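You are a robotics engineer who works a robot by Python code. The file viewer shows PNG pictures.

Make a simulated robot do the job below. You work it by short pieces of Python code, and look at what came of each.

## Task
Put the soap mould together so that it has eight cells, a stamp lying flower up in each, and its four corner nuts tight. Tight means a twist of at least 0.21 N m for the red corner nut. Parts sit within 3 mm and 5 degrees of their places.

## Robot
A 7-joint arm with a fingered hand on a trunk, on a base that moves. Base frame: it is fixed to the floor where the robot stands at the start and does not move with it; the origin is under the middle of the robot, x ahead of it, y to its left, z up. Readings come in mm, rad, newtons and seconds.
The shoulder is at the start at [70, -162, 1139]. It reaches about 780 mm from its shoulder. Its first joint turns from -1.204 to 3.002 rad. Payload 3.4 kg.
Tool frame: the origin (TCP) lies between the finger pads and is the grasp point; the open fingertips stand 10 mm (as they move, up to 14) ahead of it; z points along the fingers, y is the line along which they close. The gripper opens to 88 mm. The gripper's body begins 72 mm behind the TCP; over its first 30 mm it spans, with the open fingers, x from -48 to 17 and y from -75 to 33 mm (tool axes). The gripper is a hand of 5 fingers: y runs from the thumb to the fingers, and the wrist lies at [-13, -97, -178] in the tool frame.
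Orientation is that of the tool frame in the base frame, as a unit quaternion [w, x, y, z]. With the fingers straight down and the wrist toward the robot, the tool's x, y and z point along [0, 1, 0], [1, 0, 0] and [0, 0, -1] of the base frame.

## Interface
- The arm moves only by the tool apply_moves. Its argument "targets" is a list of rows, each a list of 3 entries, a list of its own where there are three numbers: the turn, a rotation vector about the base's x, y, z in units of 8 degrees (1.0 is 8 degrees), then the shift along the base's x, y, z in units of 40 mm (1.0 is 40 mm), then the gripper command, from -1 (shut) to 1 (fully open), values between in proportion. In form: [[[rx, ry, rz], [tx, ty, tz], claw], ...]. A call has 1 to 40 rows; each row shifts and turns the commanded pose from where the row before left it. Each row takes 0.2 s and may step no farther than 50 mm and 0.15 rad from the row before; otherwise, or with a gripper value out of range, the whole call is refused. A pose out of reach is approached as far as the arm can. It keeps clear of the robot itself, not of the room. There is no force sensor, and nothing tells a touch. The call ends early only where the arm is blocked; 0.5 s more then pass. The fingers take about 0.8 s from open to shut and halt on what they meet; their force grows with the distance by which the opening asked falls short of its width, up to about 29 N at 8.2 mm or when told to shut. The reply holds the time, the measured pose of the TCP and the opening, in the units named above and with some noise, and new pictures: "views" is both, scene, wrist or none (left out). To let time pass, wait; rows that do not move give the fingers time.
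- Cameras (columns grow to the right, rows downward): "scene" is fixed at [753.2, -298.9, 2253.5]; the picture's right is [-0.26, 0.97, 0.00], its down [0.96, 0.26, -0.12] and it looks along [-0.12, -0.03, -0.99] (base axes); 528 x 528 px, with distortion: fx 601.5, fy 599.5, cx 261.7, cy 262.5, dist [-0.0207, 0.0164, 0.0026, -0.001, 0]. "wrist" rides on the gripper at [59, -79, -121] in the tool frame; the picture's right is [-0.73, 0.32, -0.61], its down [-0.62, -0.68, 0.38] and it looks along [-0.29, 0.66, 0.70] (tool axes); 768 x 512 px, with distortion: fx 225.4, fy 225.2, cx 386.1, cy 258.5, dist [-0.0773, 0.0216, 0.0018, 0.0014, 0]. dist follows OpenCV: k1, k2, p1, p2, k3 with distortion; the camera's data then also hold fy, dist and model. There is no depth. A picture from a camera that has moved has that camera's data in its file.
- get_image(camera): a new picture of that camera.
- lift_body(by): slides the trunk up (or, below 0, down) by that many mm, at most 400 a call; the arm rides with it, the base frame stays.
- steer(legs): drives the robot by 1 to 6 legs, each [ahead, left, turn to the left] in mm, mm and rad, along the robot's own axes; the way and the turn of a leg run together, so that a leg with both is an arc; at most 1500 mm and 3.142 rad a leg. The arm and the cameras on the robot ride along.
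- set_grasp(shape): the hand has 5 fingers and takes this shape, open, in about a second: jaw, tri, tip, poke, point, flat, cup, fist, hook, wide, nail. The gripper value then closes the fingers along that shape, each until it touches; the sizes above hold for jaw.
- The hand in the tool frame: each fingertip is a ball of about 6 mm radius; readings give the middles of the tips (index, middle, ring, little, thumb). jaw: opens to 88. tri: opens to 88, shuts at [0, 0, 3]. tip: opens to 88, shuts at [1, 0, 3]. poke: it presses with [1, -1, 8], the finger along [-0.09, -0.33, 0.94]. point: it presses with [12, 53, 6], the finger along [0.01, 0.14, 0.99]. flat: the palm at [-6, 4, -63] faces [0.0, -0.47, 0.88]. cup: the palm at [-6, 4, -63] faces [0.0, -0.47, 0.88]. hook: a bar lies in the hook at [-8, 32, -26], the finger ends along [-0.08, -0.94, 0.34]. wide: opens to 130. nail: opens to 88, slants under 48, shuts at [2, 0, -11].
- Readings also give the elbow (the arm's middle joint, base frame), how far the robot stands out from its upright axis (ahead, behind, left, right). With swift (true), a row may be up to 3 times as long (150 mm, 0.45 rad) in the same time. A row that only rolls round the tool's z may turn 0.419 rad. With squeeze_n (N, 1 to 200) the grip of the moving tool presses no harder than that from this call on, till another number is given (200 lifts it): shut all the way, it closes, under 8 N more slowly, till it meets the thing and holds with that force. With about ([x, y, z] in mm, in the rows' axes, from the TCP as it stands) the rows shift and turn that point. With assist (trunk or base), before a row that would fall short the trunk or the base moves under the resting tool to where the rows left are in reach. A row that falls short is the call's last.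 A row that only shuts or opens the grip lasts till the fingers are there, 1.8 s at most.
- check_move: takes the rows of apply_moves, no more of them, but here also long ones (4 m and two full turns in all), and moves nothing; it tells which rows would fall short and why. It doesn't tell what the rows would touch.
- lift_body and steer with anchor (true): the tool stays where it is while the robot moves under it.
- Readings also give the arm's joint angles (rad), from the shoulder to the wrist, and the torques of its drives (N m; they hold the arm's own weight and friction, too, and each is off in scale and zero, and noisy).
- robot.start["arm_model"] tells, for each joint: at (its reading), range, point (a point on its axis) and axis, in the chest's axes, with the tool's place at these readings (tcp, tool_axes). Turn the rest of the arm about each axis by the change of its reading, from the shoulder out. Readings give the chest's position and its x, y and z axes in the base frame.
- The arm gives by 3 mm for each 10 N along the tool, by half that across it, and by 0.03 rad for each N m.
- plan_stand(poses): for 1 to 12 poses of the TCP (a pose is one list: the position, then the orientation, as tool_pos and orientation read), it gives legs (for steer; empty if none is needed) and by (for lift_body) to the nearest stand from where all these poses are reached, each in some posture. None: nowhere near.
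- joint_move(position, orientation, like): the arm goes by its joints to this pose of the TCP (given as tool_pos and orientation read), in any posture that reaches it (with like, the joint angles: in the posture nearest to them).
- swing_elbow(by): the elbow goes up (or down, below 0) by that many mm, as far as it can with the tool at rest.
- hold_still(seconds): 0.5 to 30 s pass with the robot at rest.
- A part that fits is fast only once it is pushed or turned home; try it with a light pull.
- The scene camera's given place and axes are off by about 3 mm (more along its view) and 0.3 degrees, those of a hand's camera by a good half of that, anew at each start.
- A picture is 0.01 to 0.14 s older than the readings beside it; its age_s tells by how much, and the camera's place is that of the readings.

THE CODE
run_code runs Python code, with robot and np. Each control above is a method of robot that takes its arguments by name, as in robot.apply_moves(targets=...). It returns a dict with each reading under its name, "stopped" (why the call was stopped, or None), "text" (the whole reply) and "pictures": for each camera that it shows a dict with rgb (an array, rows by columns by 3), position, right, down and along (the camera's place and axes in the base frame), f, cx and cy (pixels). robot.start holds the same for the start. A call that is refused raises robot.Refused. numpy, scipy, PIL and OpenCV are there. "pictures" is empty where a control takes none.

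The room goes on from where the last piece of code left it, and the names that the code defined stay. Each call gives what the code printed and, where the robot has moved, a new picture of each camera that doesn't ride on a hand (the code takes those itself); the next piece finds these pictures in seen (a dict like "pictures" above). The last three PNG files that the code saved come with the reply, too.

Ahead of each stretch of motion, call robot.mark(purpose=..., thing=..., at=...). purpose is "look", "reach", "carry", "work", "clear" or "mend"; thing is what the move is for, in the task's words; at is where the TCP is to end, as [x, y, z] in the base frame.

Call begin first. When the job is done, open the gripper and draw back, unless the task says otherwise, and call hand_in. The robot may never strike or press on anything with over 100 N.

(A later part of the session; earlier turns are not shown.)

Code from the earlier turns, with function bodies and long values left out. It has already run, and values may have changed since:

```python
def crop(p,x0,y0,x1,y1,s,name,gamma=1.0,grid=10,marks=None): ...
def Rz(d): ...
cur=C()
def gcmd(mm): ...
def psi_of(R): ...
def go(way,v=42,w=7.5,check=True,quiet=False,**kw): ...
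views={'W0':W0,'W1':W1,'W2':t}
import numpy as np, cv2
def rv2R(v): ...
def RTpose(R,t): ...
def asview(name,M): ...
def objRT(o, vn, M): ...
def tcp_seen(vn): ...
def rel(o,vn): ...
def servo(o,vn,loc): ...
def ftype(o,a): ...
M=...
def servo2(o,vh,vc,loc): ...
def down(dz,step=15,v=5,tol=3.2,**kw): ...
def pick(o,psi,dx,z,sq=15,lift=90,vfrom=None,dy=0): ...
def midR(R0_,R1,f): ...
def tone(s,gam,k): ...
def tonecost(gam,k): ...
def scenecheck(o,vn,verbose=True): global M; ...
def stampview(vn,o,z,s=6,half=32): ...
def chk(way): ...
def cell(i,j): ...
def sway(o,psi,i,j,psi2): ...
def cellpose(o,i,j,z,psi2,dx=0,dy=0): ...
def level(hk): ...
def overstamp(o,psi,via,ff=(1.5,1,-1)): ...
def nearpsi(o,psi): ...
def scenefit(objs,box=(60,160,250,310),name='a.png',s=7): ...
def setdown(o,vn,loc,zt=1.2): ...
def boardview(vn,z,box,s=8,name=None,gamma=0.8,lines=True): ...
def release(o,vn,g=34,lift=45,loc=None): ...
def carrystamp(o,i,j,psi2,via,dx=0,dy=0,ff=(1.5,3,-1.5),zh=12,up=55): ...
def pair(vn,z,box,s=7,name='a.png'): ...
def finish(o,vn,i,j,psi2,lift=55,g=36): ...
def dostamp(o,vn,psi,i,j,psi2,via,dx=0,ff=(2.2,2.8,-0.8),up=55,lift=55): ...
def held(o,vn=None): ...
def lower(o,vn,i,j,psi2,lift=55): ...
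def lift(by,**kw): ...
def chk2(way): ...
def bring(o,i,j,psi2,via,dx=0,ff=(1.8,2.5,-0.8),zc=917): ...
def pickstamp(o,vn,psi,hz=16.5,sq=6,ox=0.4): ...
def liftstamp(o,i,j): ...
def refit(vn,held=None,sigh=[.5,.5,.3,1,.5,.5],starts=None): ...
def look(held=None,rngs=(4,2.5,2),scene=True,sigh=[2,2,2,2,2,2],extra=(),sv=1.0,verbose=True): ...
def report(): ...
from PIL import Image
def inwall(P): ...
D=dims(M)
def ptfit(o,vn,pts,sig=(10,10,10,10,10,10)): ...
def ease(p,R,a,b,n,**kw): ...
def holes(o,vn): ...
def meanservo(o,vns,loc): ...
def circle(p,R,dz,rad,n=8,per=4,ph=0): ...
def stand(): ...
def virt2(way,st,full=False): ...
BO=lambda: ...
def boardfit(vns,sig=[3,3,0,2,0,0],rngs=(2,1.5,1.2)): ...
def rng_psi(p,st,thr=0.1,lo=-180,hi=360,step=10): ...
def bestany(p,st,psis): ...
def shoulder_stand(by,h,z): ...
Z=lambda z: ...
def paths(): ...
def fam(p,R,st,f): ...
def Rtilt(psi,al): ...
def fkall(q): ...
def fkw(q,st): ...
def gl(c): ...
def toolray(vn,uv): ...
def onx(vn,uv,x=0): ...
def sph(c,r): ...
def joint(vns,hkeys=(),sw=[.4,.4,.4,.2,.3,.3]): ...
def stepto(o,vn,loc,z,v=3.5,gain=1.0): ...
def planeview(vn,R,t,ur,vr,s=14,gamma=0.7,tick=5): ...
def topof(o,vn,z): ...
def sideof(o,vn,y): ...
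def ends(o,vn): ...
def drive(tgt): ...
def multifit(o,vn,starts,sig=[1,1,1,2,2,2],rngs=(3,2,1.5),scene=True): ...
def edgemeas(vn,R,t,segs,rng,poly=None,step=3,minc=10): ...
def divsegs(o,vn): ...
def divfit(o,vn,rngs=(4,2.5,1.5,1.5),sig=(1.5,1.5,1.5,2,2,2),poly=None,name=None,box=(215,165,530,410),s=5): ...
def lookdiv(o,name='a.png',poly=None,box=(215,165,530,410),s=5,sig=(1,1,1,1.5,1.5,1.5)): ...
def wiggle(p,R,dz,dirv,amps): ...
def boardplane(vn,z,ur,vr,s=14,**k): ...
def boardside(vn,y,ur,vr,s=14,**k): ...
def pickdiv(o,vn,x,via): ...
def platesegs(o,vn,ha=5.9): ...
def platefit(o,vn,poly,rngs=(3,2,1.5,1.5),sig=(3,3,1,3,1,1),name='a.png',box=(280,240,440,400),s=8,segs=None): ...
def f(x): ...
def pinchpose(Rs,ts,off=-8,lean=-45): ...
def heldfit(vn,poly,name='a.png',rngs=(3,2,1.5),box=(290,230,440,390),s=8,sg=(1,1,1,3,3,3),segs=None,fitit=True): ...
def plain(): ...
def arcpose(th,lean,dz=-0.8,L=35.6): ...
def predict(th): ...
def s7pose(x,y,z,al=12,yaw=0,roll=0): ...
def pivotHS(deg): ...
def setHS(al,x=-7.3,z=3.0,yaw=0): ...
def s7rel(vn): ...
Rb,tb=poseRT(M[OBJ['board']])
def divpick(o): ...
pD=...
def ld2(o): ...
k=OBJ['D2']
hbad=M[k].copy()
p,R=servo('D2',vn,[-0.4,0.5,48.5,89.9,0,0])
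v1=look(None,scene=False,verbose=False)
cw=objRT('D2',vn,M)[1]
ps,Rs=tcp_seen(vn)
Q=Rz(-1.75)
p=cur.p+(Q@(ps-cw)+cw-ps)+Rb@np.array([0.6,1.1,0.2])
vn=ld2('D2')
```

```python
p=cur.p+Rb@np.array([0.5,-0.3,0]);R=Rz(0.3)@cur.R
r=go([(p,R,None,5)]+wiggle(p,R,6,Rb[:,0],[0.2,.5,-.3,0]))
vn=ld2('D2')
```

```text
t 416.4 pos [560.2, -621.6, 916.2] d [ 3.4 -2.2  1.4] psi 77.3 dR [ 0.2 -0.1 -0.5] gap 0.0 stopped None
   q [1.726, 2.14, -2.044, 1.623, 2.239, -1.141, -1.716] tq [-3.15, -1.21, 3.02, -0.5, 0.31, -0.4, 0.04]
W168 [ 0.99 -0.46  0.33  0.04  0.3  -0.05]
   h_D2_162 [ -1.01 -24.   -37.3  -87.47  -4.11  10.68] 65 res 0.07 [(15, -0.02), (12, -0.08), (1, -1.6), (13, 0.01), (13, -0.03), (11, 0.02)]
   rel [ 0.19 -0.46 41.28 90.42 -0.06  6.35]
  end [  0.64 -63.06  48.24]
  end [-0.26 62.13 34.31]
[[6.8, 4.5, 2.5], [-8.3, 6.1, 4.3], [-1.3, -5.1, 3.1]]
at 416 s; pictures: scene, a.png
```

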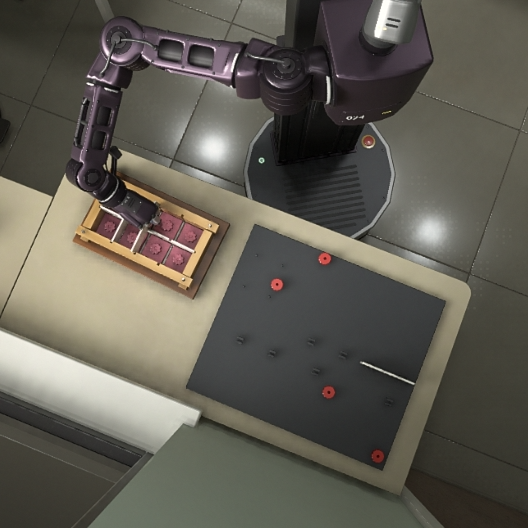

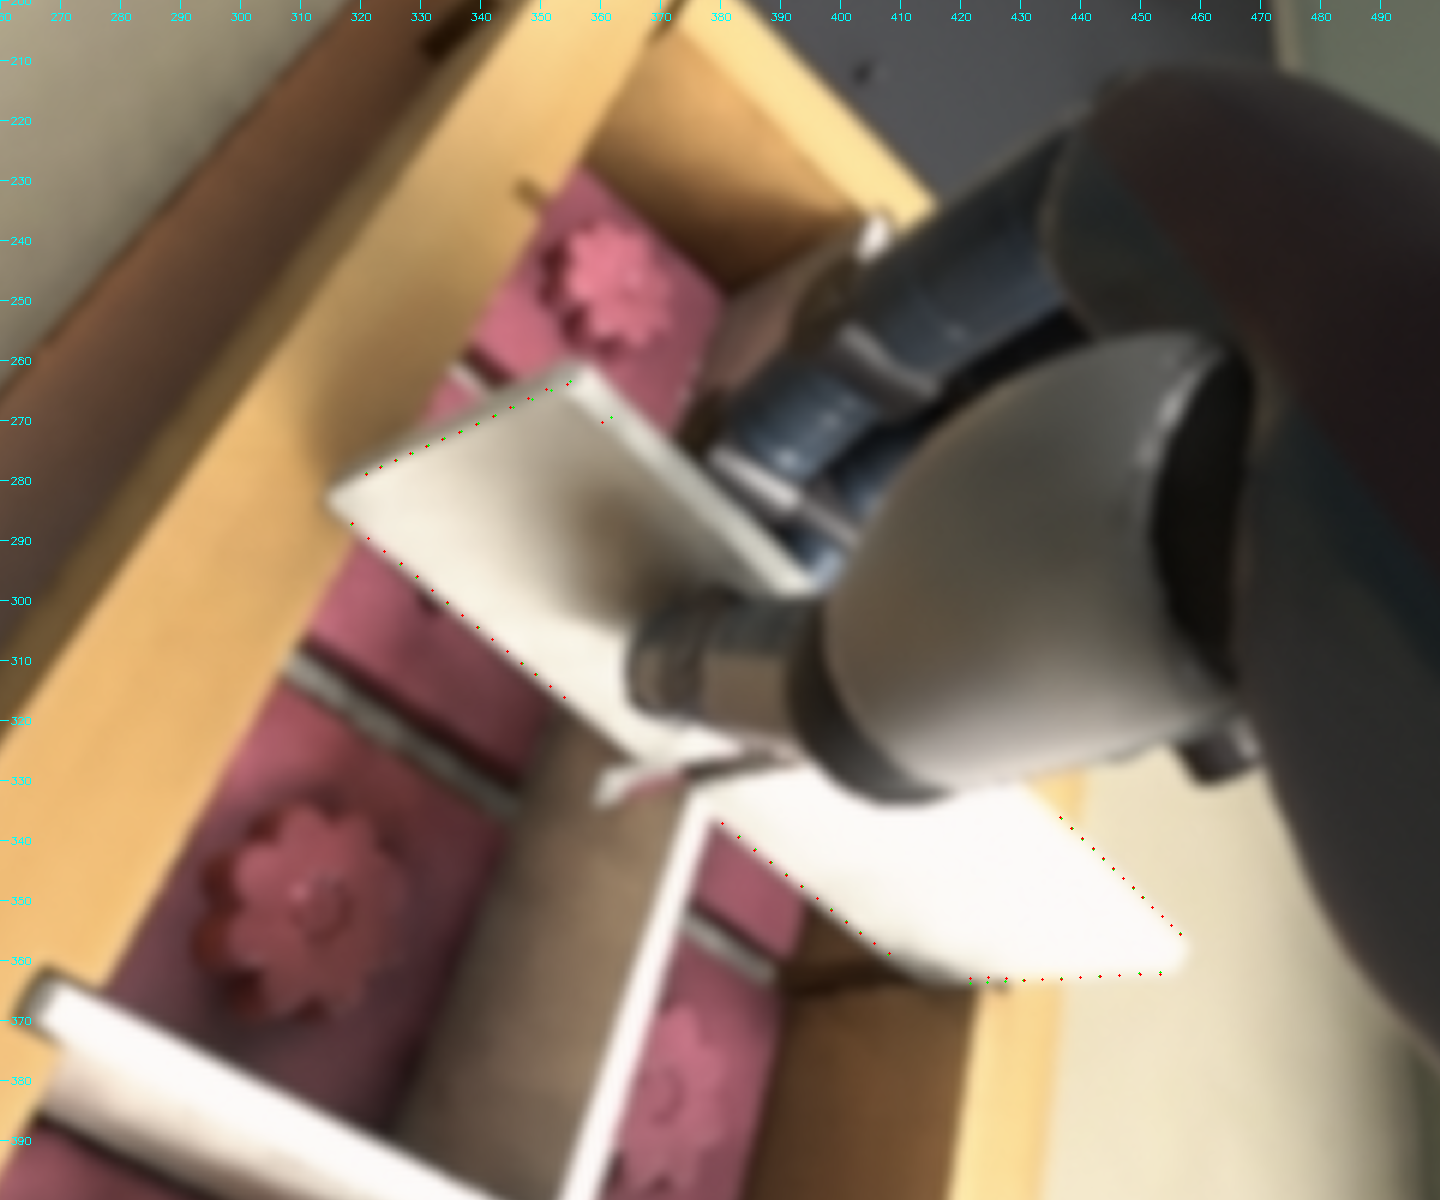

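```python
p=cur.p+Rb@np.array([-1.3,0,0.3])
r=go([(p,Rz(-0.6)@cur.R,None,0.7)])
vn=ld2('D2')
```

```text
t 417.1 pos [560.3, -619.1, 915.9] d [ 3.3 -1.   0.8] psi 77.3 dR [ 0.2 -0.1  0.1] gap 0.0 stopped None
   q [1.723, 2.14, -2.042, 1.634, 2.236, -1.136, -1.709] tq [-3.98, -0.37, 3.28, 0.18, 0.31, -0.39, 0.13]
W169 [ 0.82 -1.25  1.14  0.06  0.31 -0.11]
   h_D2_162 [ -1.45 -23.86 -37.96 -87.03  -5.44  11.11] 67 res 0.1 [(17, 0.01), (12, -0.1), (13, -0.03), (13, -0.07), (12, 0.05)]
   rel [-0.59 -0.45 40.22 90.81 -1.46  6.79]
  end [  0.2  -62.99  47.66]
  end [-1.39 62.09 32.78]
[[6.8, 4.5, 2.5], [-8.3, 6.1, 4.3], [-1.3, -5.1, 3.1]]
at 417 s; pictures: scene, a.png
```

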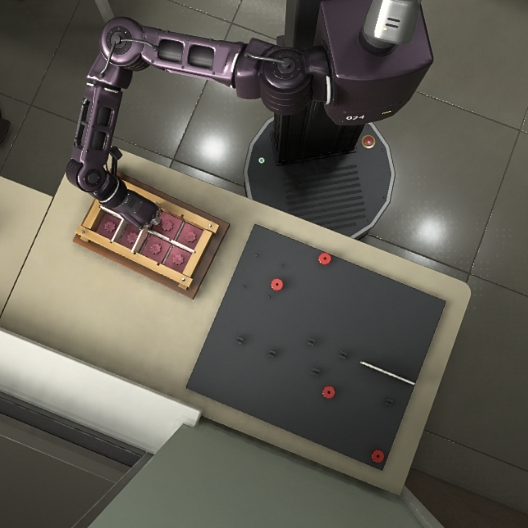

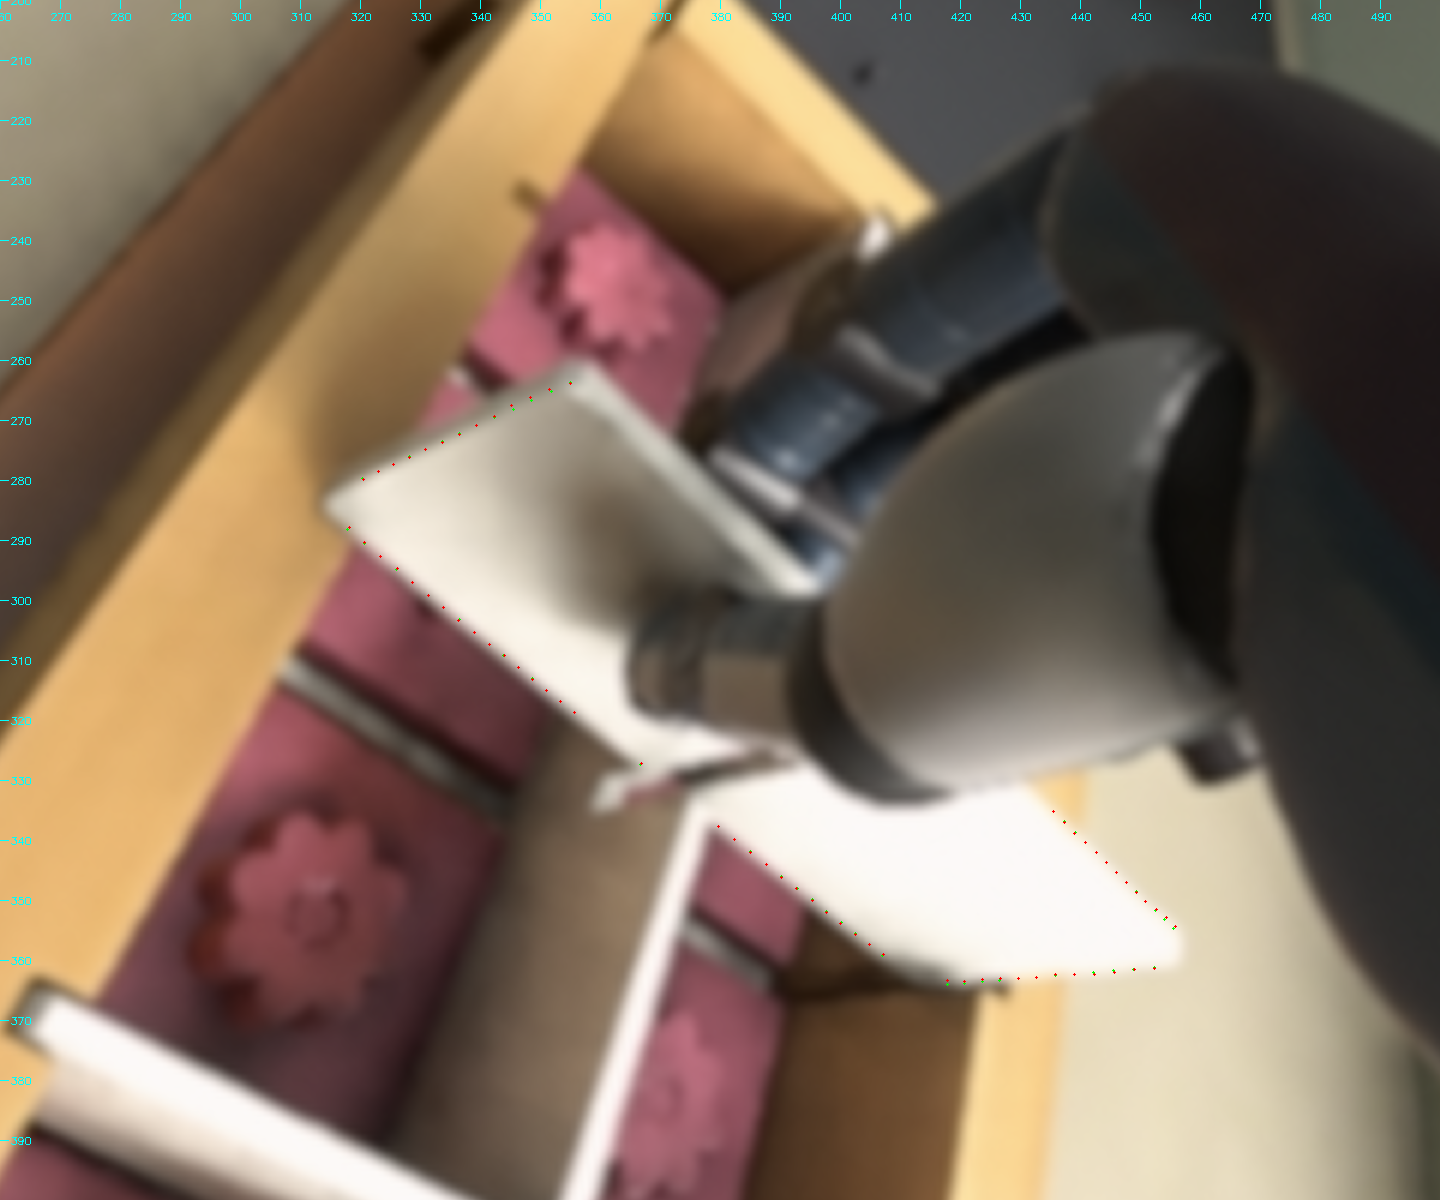

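```python
Rd,td_=objRT('D2',vn,M);cn=td_+Rd@np.array([-63,0,0.]);ps,Rs=tcp_seen(vn);print(Rb.T@(cn-tb))
Q=rv2R(Rb[:,0]*np.radians(5.0));print((Rb.T@Q@Rd[:,0]).round(3))
p=cur.p+(Q@(ps-cn)+cn-ps)+Z(1.4)+Rb@np.array([0,0.5,0]);print(Rb.T@(p-cur.p))
r=go([(p,Q@cur.R,None,3)],w=2)
vn=ld2('D2')
```

```text
[  0.1994528  -63.00577703  47.66095899]
[-0.013  0.999 -0.031]
[ 0.         -2.1397362   4.42819324]
t 418.1 pos [556.8, -619.9, 920.1] d [ 1.9 -2.2  0.5] psi 77.4 dR [-0.1 -0.2 -0.1] gap 0.0 stopped None
   q [1.728, 2.21, -2.019, 1.702, 2.204, -1.082, -1.738] tq [-3.16, -0.7, 3.8, -0.47, 0.52, -0.11, 0.01]
W170 [ 1.06  0.2  -0.04 -0.04  0.27 -0.02]
   h_D2_162 [ -0.83 -24.83 -37.58 -87.05  -4.83   9.22] 72 res 0.08 [(16, 0.02), (16, -0.07), (1, -0.92), (14, 0.05), (13, -0.04), (12, -0.01)]
   rel [-0.37  0.49 47.31 90.28 -1.17 -0.24]
  end [ -0.06 -62.49  47.05]
  end [-0.68 63.48 47.58]
[[6.8, 4.5, 2.5], [-8.3, 6.1, 4.3], [-1.3, -5.1, 3.1]]
at 418 s; pictures: scene, a.png
```

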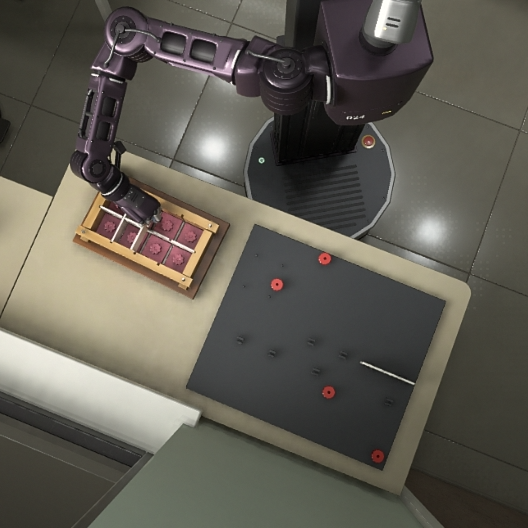

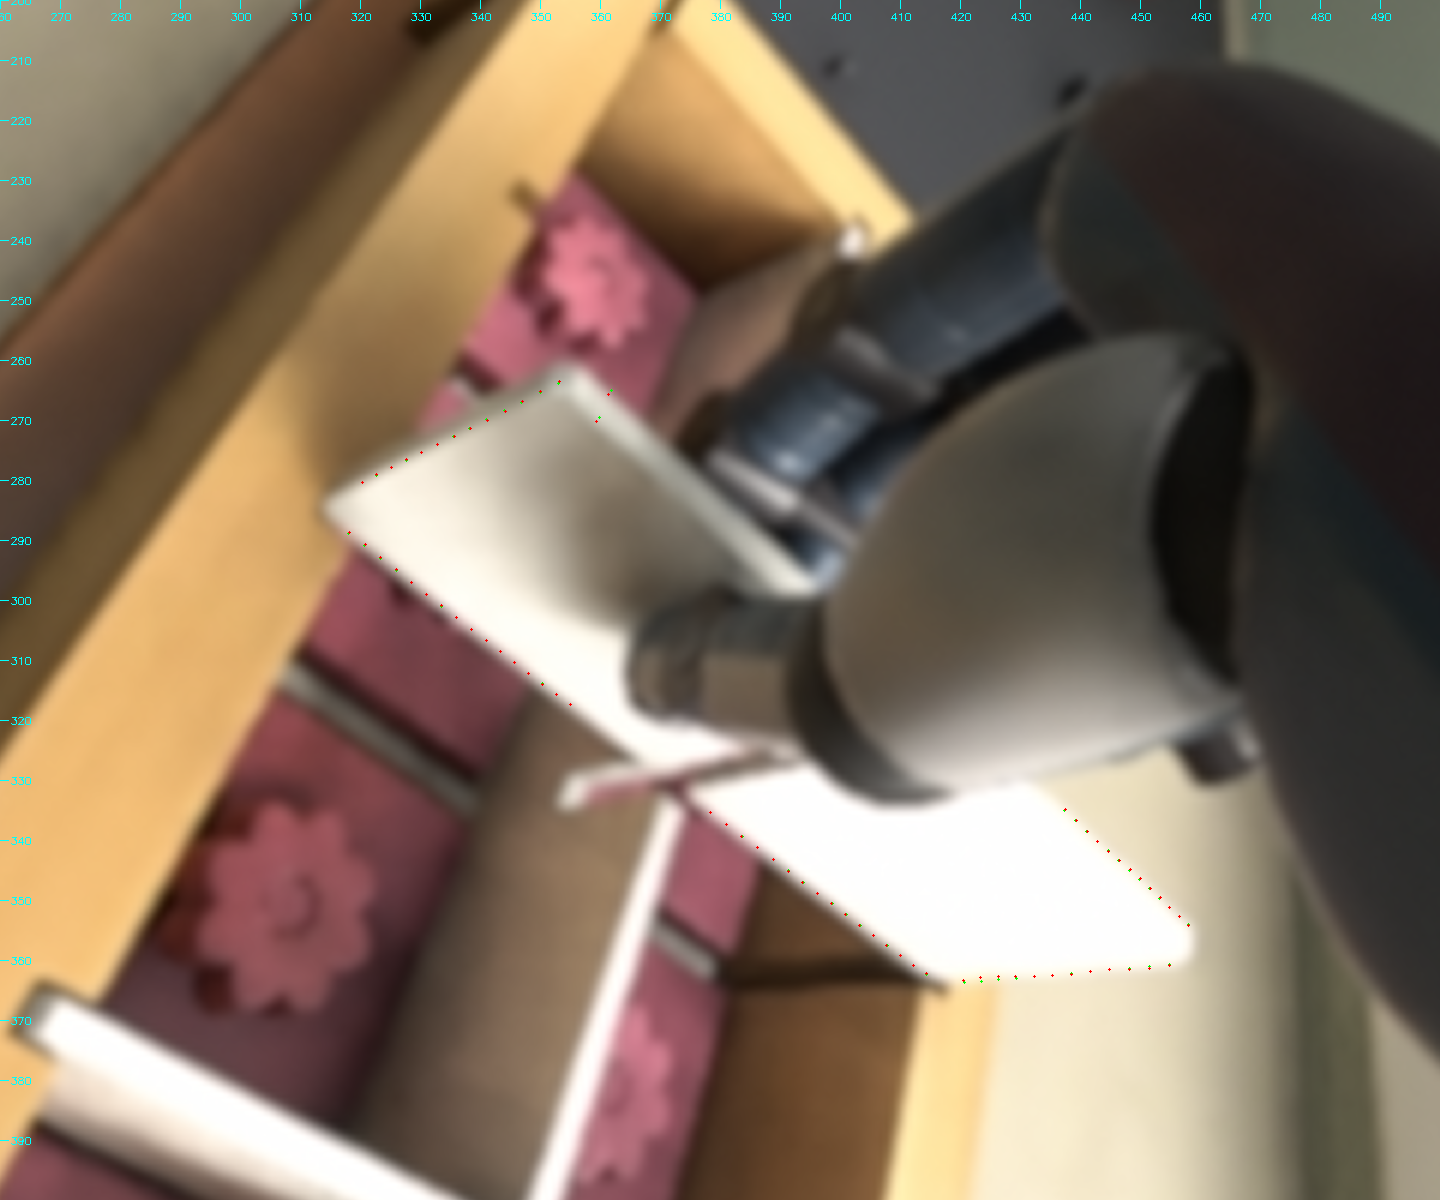

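```python
r=go([(cur.p+Z(1.3)+Rb@np.array([-0.2,0,0]),cur.R)])
vn=ld2('D2')
```

```text
t 418.5 pos [557.0, -618.7, 921.7] d [ 2.1 -1.2  0.8] psi 77.2 dR [-0.1 -0.1 -0.4] gap 0.0 stopped None
   q [1.726, 2.21, -2.018, 1.705, 2.204, -1.082, -1.735] tq [-3.72, -1.77, 4.64, 0.14, 0.5, 0.19, 0.06]
W171 [ 0.65  0.08 -0.12  0.01  0.2  -0.05]
   h_D2_162 [ -0.86 -24.8  -37.68 -86.98  -4.94   8.8 ] 72 res 0.1 [(16, 0.03), (16, -0.11), (1, -0.33), (14, 0.08), (13, -0.01), (12, 0.03)]
   rel [-0.41  0.42 47.83 90.24 -1.17 -0.66]
  end [ -0.14 -62.56  47.1 ]
  end [-0.68 63.4  48.56]
[[6.8, 4.5, 2.5], [-8.3, 6.1, 4.3], [-1.3, -5.1, 3.1]]
at 419 s; pictures: scene, a.png
```

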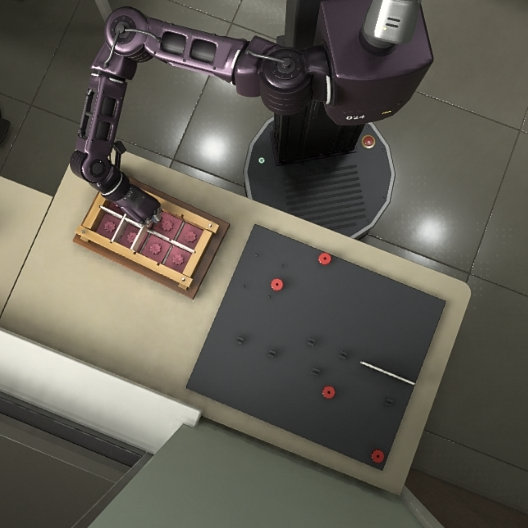

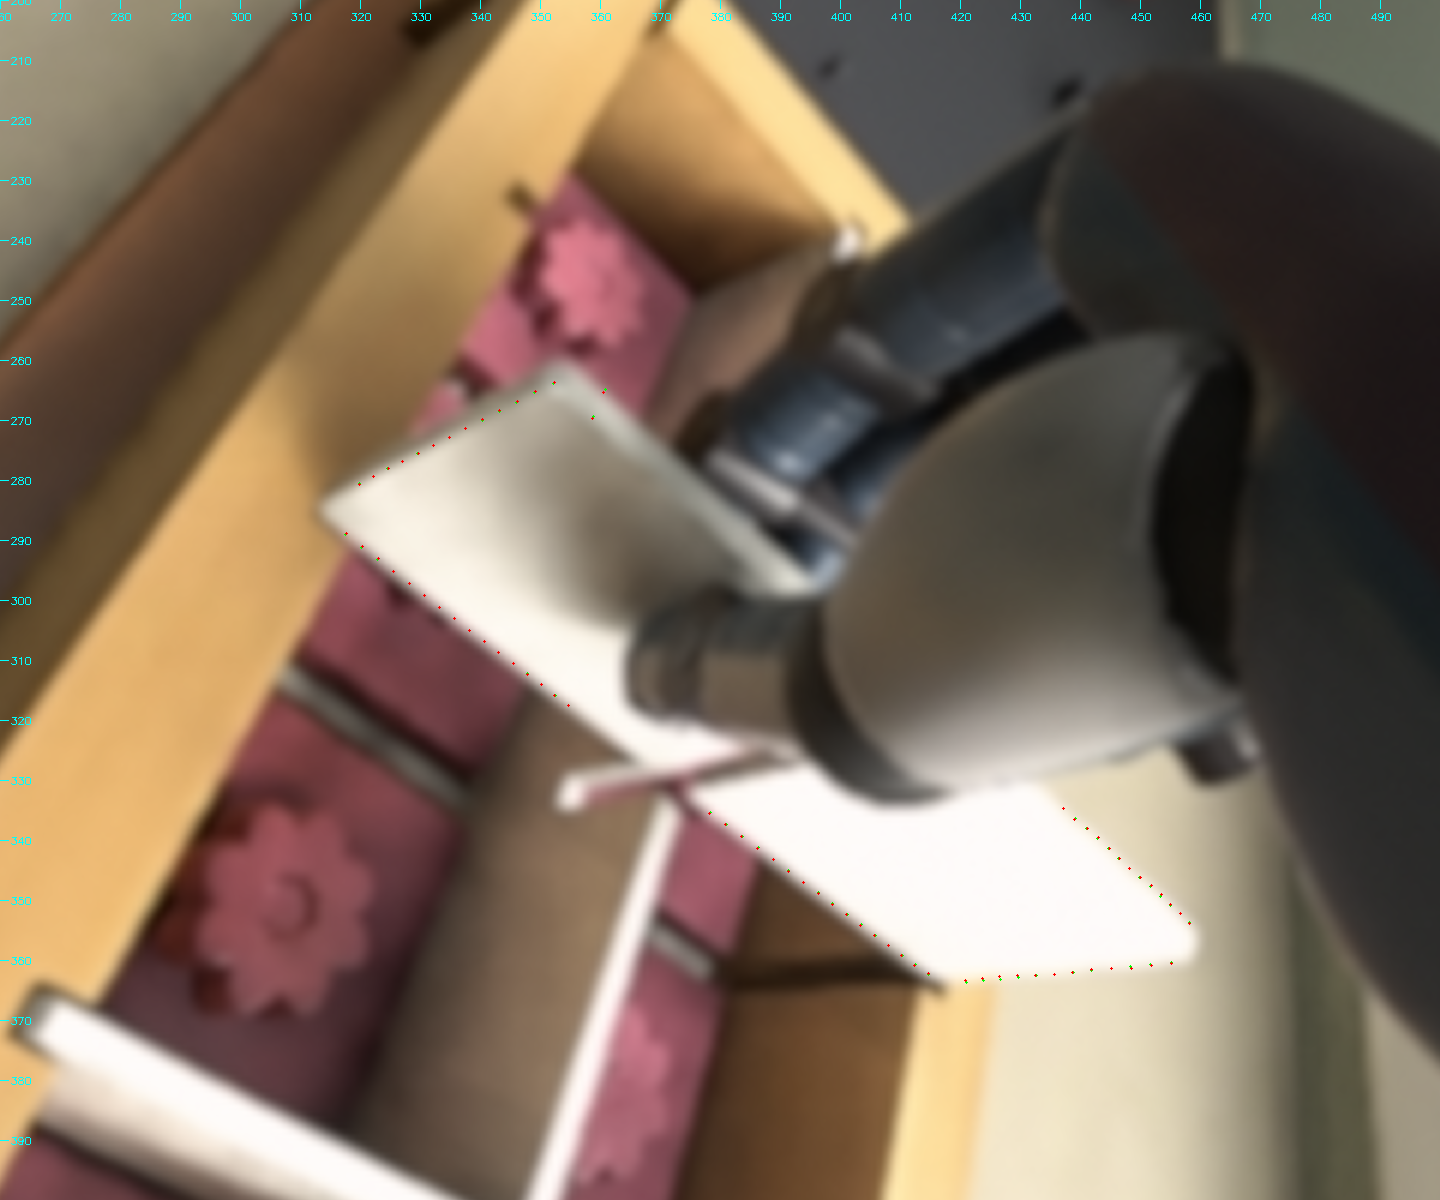

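```python
Rd,td_=objRT('D2',vn,M);cf=td_+Rd@np.array([40,0,0.]);ps,Rs=tcp_seen(vn)
Q=Rz(-0.6);p=cur.p+(Q@(ps-cf)+cf-ps)+Z(0.6);print(Rb.T@(p-cur.p))
r=go([(p,Q@cur.R)])
vn=ld2('D2')
```

```text
[-0.73917569 -0.00166609  0.6       ]
t 419.0 pos [556.1, -617.2, 921.5] d [ 1.  -0.4  0. ] psi 77.0 dR [-0.  -0.1  0. ] gap 0.0 stopped None
   q [1.724, 2.211, -2.016, 1.712, 2.203, -1.075, -1.724] tq [-3.67, -1.0, 4.84, 0.16, 0.56, 0.22, 0.07]
W172 [-0.14 -0.57 -1.09 -0.01  0.28  0.12]
   h_D2_162 [ -0.87 -25.19 -37.66 -86.57  -5.49   7.92] 73 res 0.09 [(16, 0.04), (16, -0.12), (2, -0.33), (14, 0.07), (13, 0.02), (12, 0.03)]
   rel [-1.2   0.79 48.45 90.38 -1.76 -1.54]
  end [ -0.76 -62.17  46.75]
  end [-1.64 63.75 50.15]
[[6.8, 4.5, 2.5], [-8.3, 6.1, 4.3], [-1.3, -5.1, 3.1]]
at 419 s; pictures: scene, a.png
```

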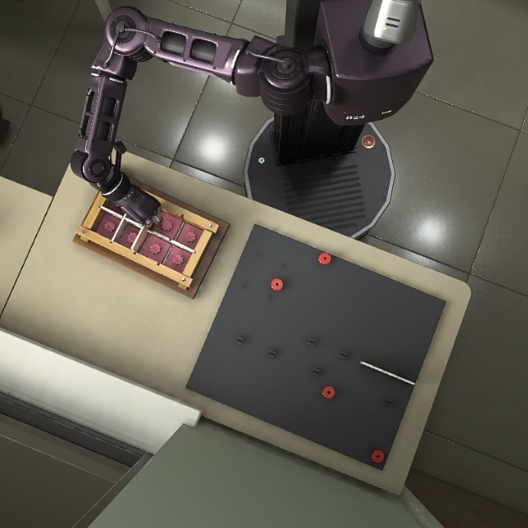

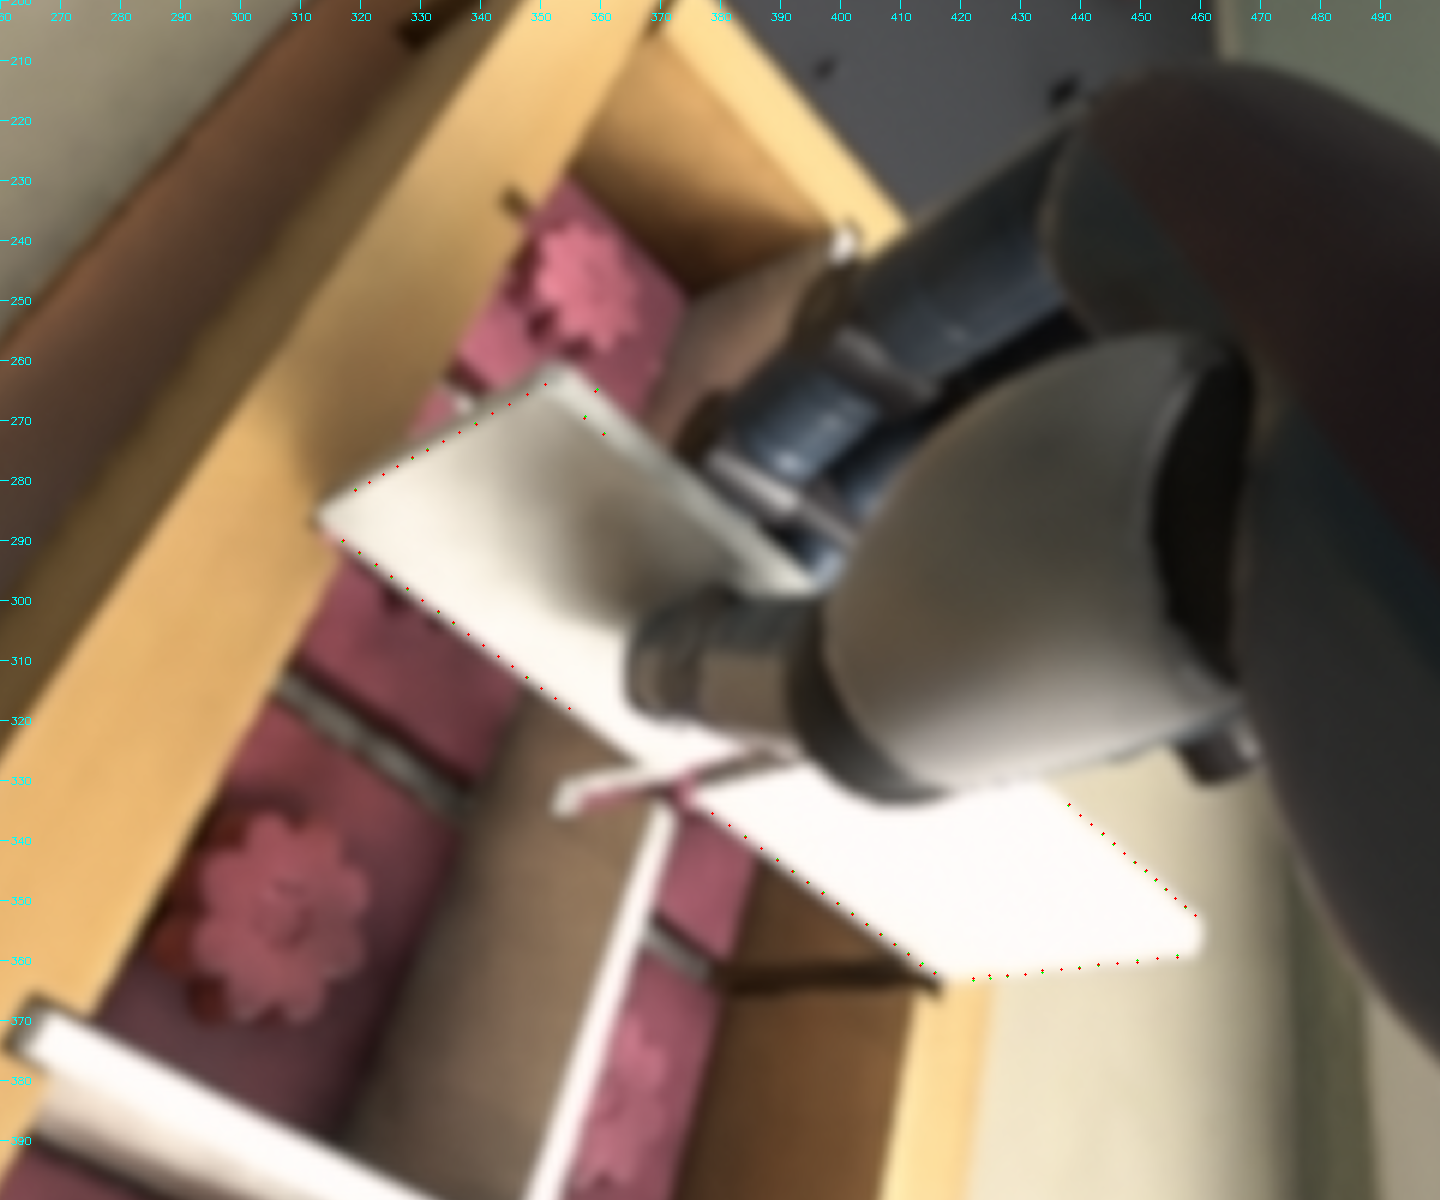

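```python
Rd,td_=objRT('D2',vn,M);cn=td_+Rd@np.array([-63,0,0.]);ps,Rs=tcp_seen(vn)
Q=Rz(-0.7)@rv2R(Rd[:,0]*np.radians(0.8));print(RTpose(Rb.T@Q@Rd,np.zeros(3)).round(2))
p=cur.p+(Q@(ps-cn)+cn-ps)-Z(1.6);print(Rb.T@(p-cur.p))
r=go([(p,Q@cur.R,None,1.2)])
vn=ld2('D2')
```

```text
[ 0.    0.    0.   89.69 -0.96 -1.54]
[ 0.8648306  -0.00222393 -1.60352246]
t 419.8 pos [557.2, -620.0, 920.1] d [ 2.3 -2.3  0.2] psi 76.5 dR [ 0.  -0.1  0.2] gap 0.0 stopped None
   q [1.737, 2.217, -2.026, 1.7, 2.217, -1.075, -1.738] tq [-3.2, -1.26, 4.14, 0.14, 0.62, 0.1, 0.01]
W173 [ 0.84 -0.47 -0.22 -0.02  0.42 -0.07]
   h_D2_162 [ -1.05 -24.56 -37.98 -86.62  -5.58   9.43] 71 res 0.1 [(17, 0.03), (15, -0.13), (1, -0.66), (13, 0.1), (13, -0.02), (12, 0.07)]
   rel [-0.2   0.36 46.95 89.66 -1.1  -0.09]
  end [ -0.58 -62.62  46.85]
  end [ 0.17 63.35 47.04]
[[6.8, 4.5, 2.5], [-8.3, 6.1, 4.3], [-1.3, -5.1, 3.1]]
at 420 s; pictures: scene, a.png
```

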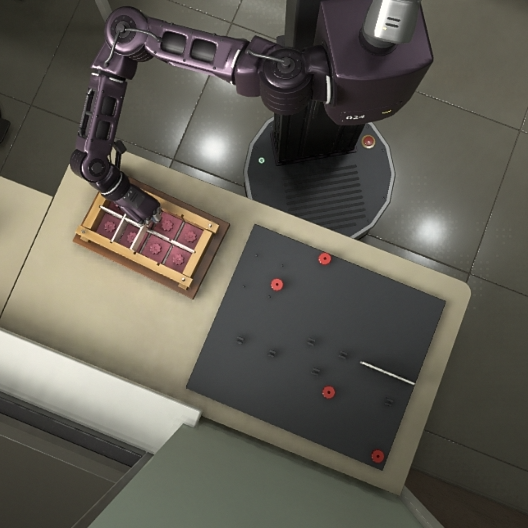

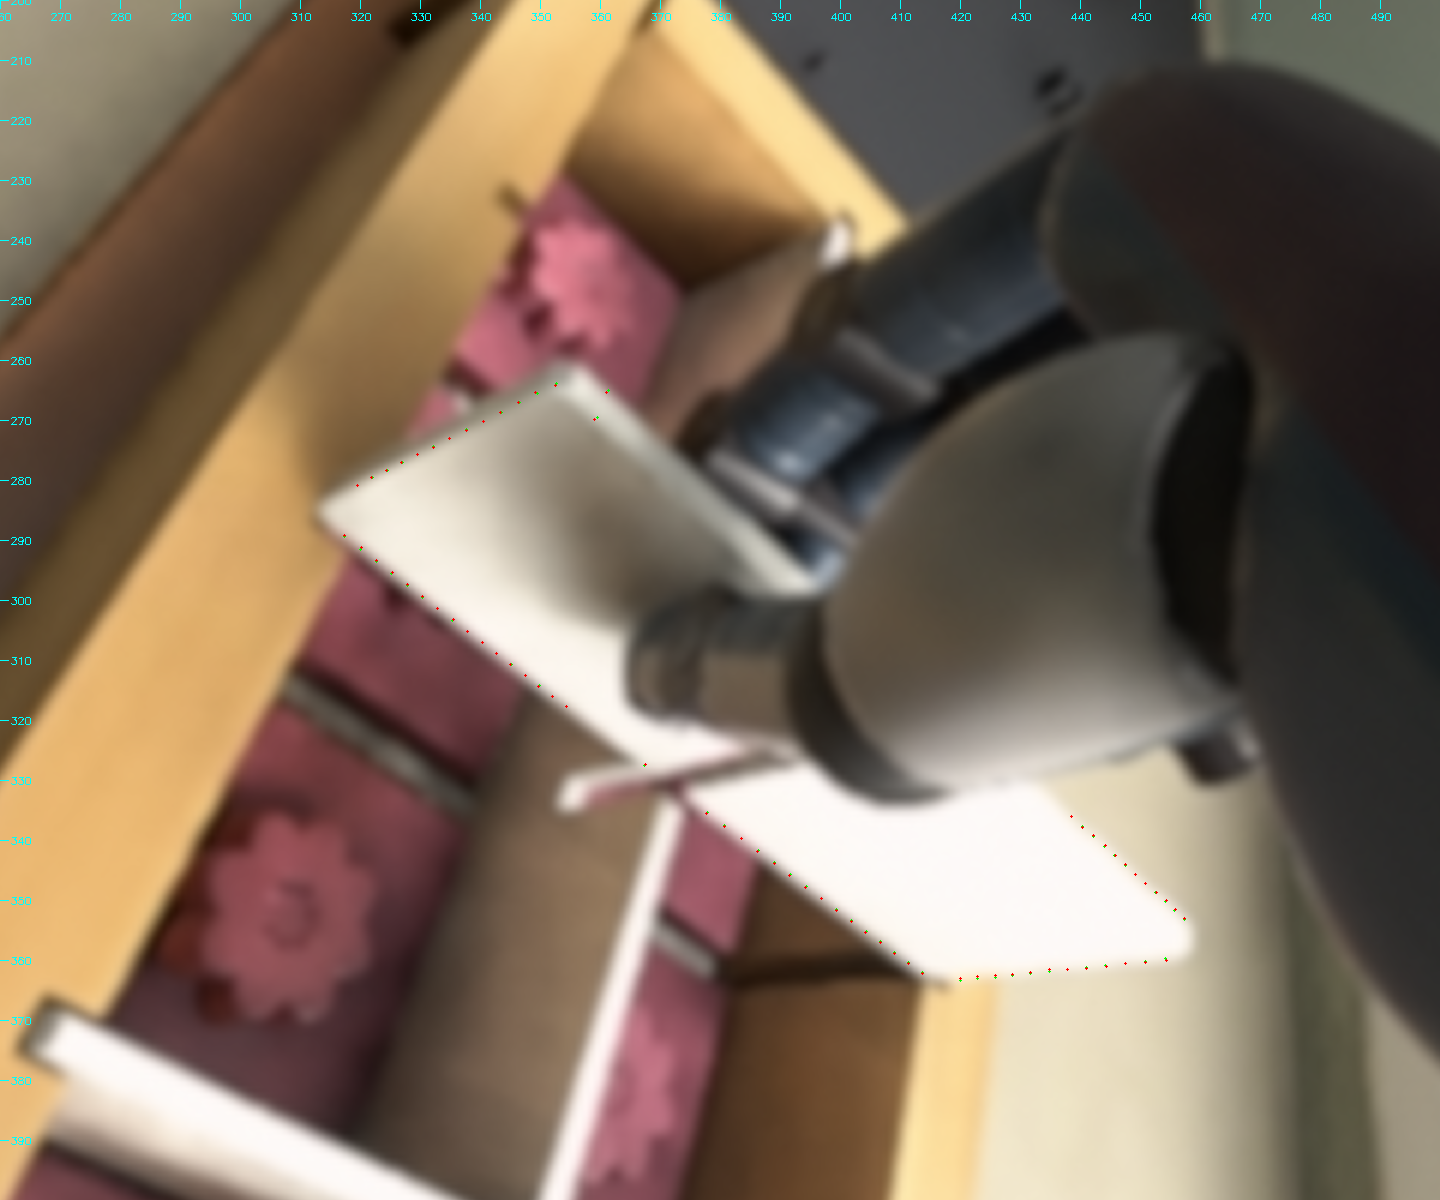

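```python
ims=[boardplane(v,48.0,(-10,10),(-72,-52),s=22,tick=2,gamma=1.0) for v in('W157','W156','W161','W167','W172','W173')]
Image.fromarray(np.vstack([np.hstack(ims[:3]),np.hstack(ims[3:])])).save('a.png')
print(M['b_L1'],M['b_L2'],M['b_LD'])
```

```text
[ -1.03032196 -68.6504983    1.19528201 179.97320638   0.19385422   0.1240584 ] [ 0.16196373 68.22343024  0.96339852  0.09297436 -0.32096286  0.03672425] [ 0.00042528  0.25482191  3.93135445  0.12782399 -0.03263905 -0.00778799]
at 420 s; pictures: a.png
```

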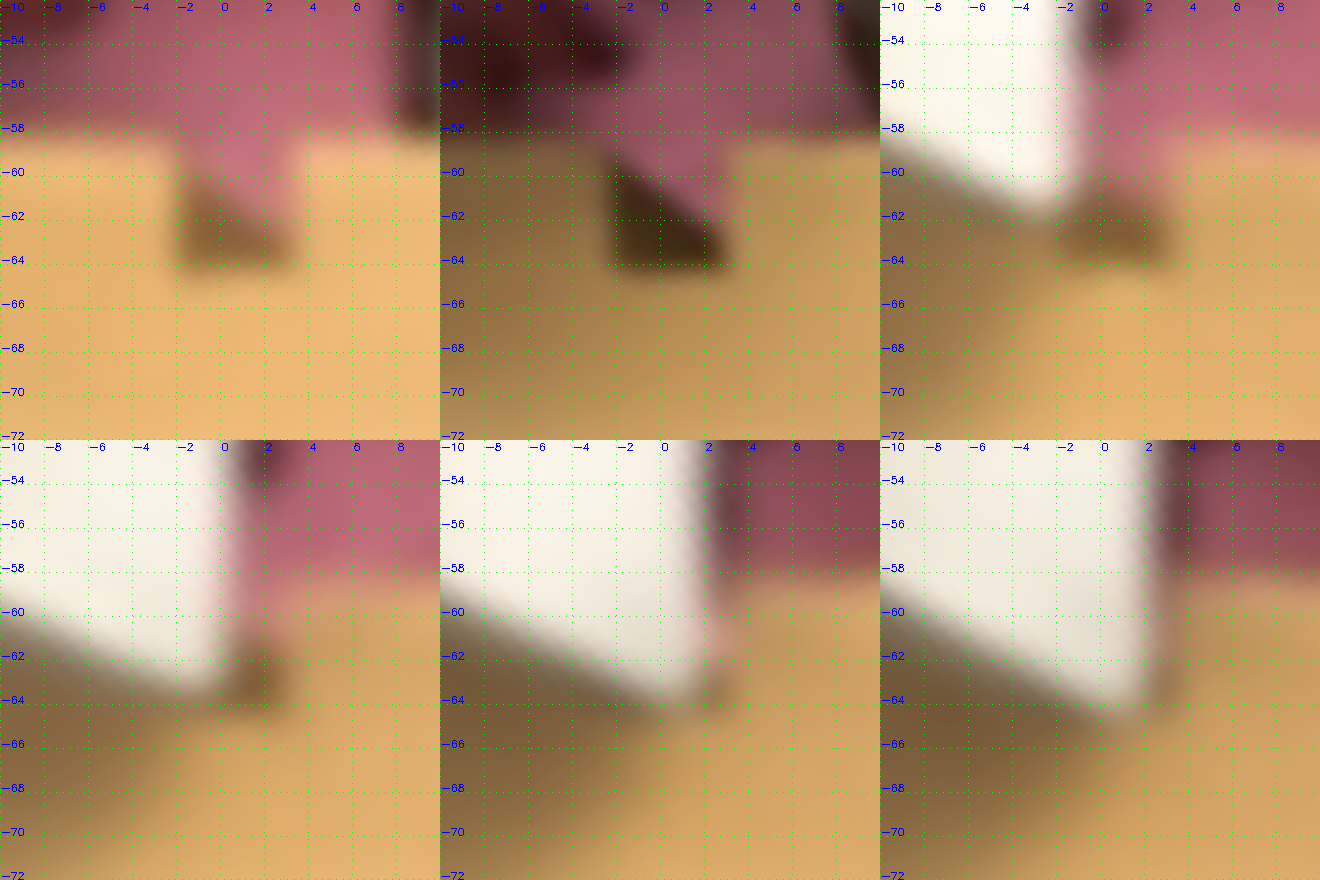

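```python
divsegs_old=divsegs
def divsegs(o,vn):
    S=divsegs_old(o,vn);R,t=objRT(o,vn,M);c=R.T@(np.array(asview(vn,M)['position'])-t);y=np.sign(c[1])*D['td']/2
    if CREASE[0]: S[-2:]=[((a[0],y,a[2]),(b[0],y,b[2])) for a,b in S[-2:]]
    return S
CREASE=[True]
for i in range(2): divfit('D2',vn,rngs=(2.5,2,1.5),sig=(2,2,2,3,2,2),poly=pD,name='a.png',box=(290,250,480,380),s=8);ends('D2',vn)
```

```text
h_D2_162 [ -2.05 -20.95 -35.74 -87.34  -4.76   8.39] 67 res 0.06 [(18, -0.0), (16, -0.05), (3, -0.08), (15, 0.04), (3, -0.04), (12, 0.02)]
   rel [ 0.71 -3.63 48.49 88.98 -0.17 -1.06]
  end [ -0.41 -66.59  47.32]
  end [ 1.83 59.34 49.66]
   h_D2_162 [ -2.44 -19.68 -34.88 -87.57  -4.51   8.06] 69 res 0.07 [(18, -0.02), (16, -0.02), (3, 0.02), (16, 0.02), (4, 0.25), (12, -0.0)]
   rel [ 1.08 -5.04 49.09 88.75  0.12 -1.37]
  end [ -0.29 -67.99  47.59]
  end [ 2.45 57.91 50.6 ]
at 420 s; pictures: a.png
```

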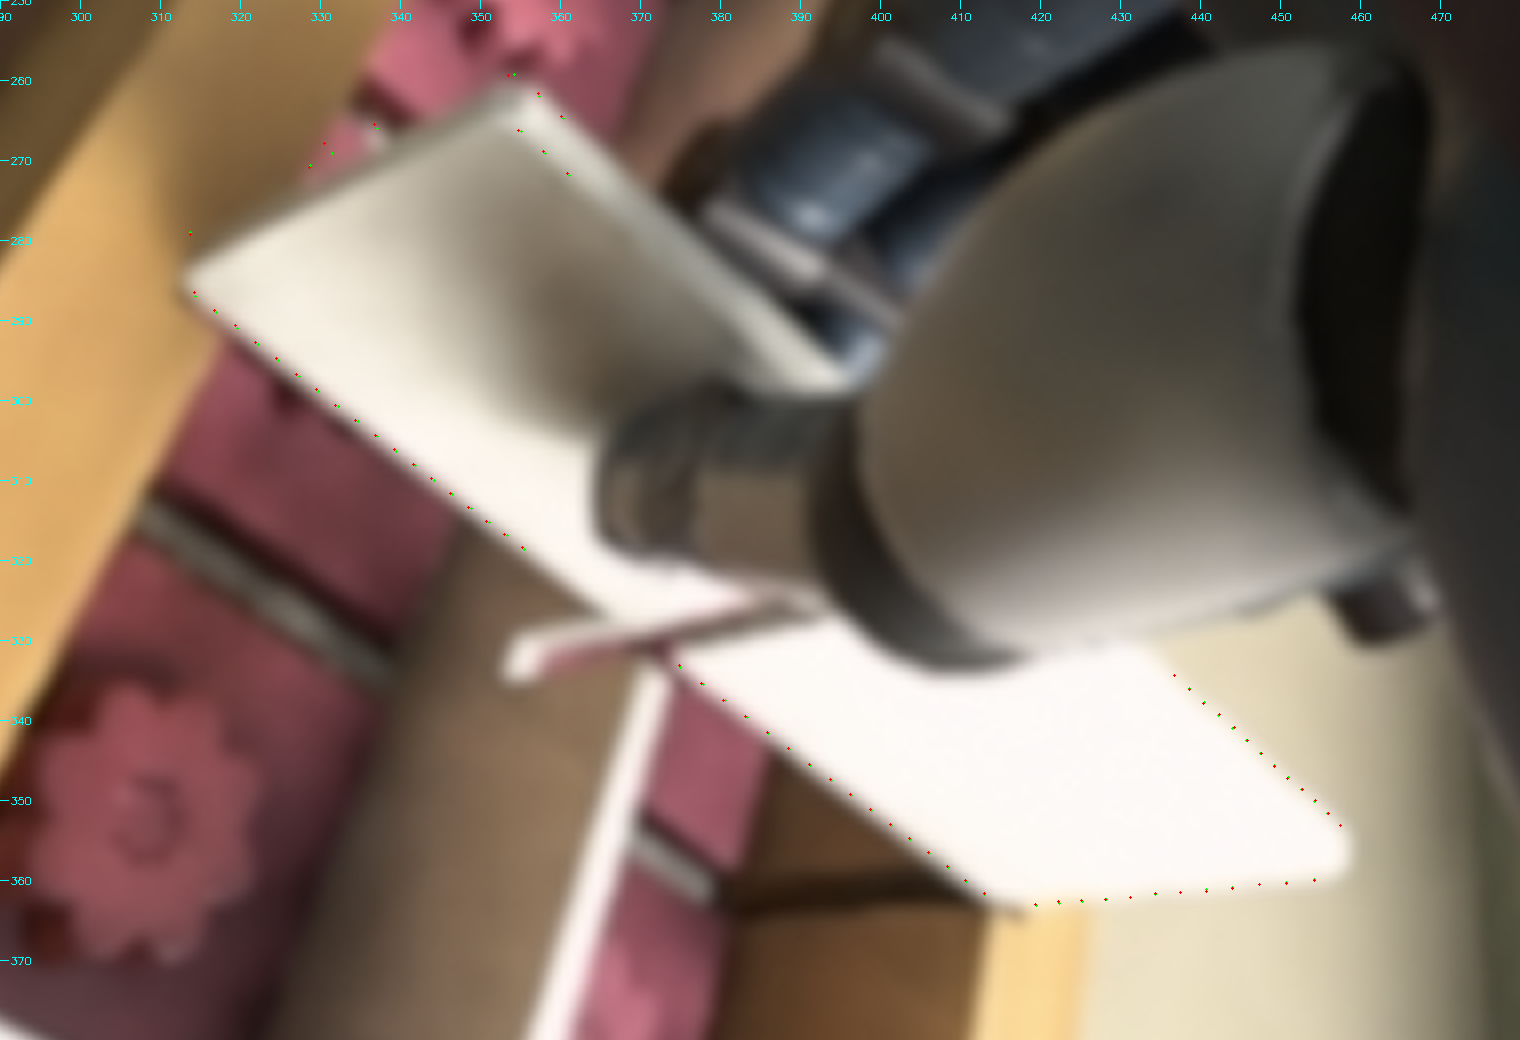

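```python
M[k][:]=[-1.6,-22.4,-36.6,-87,-5.2,8.9]
divfit('D2',vn,rngs=(2,1.5,1.5),sig=(1,1,1,2,2,2),poly=pD,name='a.png',box=(290,250,480,380),s=8);ends('D2',vn)
ims=[boardplane(v,48.0,(-10,10),(52,72),s=22,tick=2,gamma=1.0) for v in('W157','W163','W161','W167','W172','W173')]
Image.fromarray(np.vstack([np.hstack(ims[:3]),np.hstack(ims[3:])])).save('b.png')
```

```text
h_D2_162 [ -1.58 -22.67 -36.79 -86.96  -5.04   8.9 ] 75 res 0.09 [(17, 0.03), (16, -0.12), (2, -0.18), (15, 0.08), (13, -0.02), (12, 0.03)]
   rel [ 0.28 -1.73 47.77 89.35 -0.51 -0.58]
  end [ -0.43 -64.71  47.13]
  end [ 0.99 61.25 48.42]
at 420 s; pictures: a.png, b.png
```

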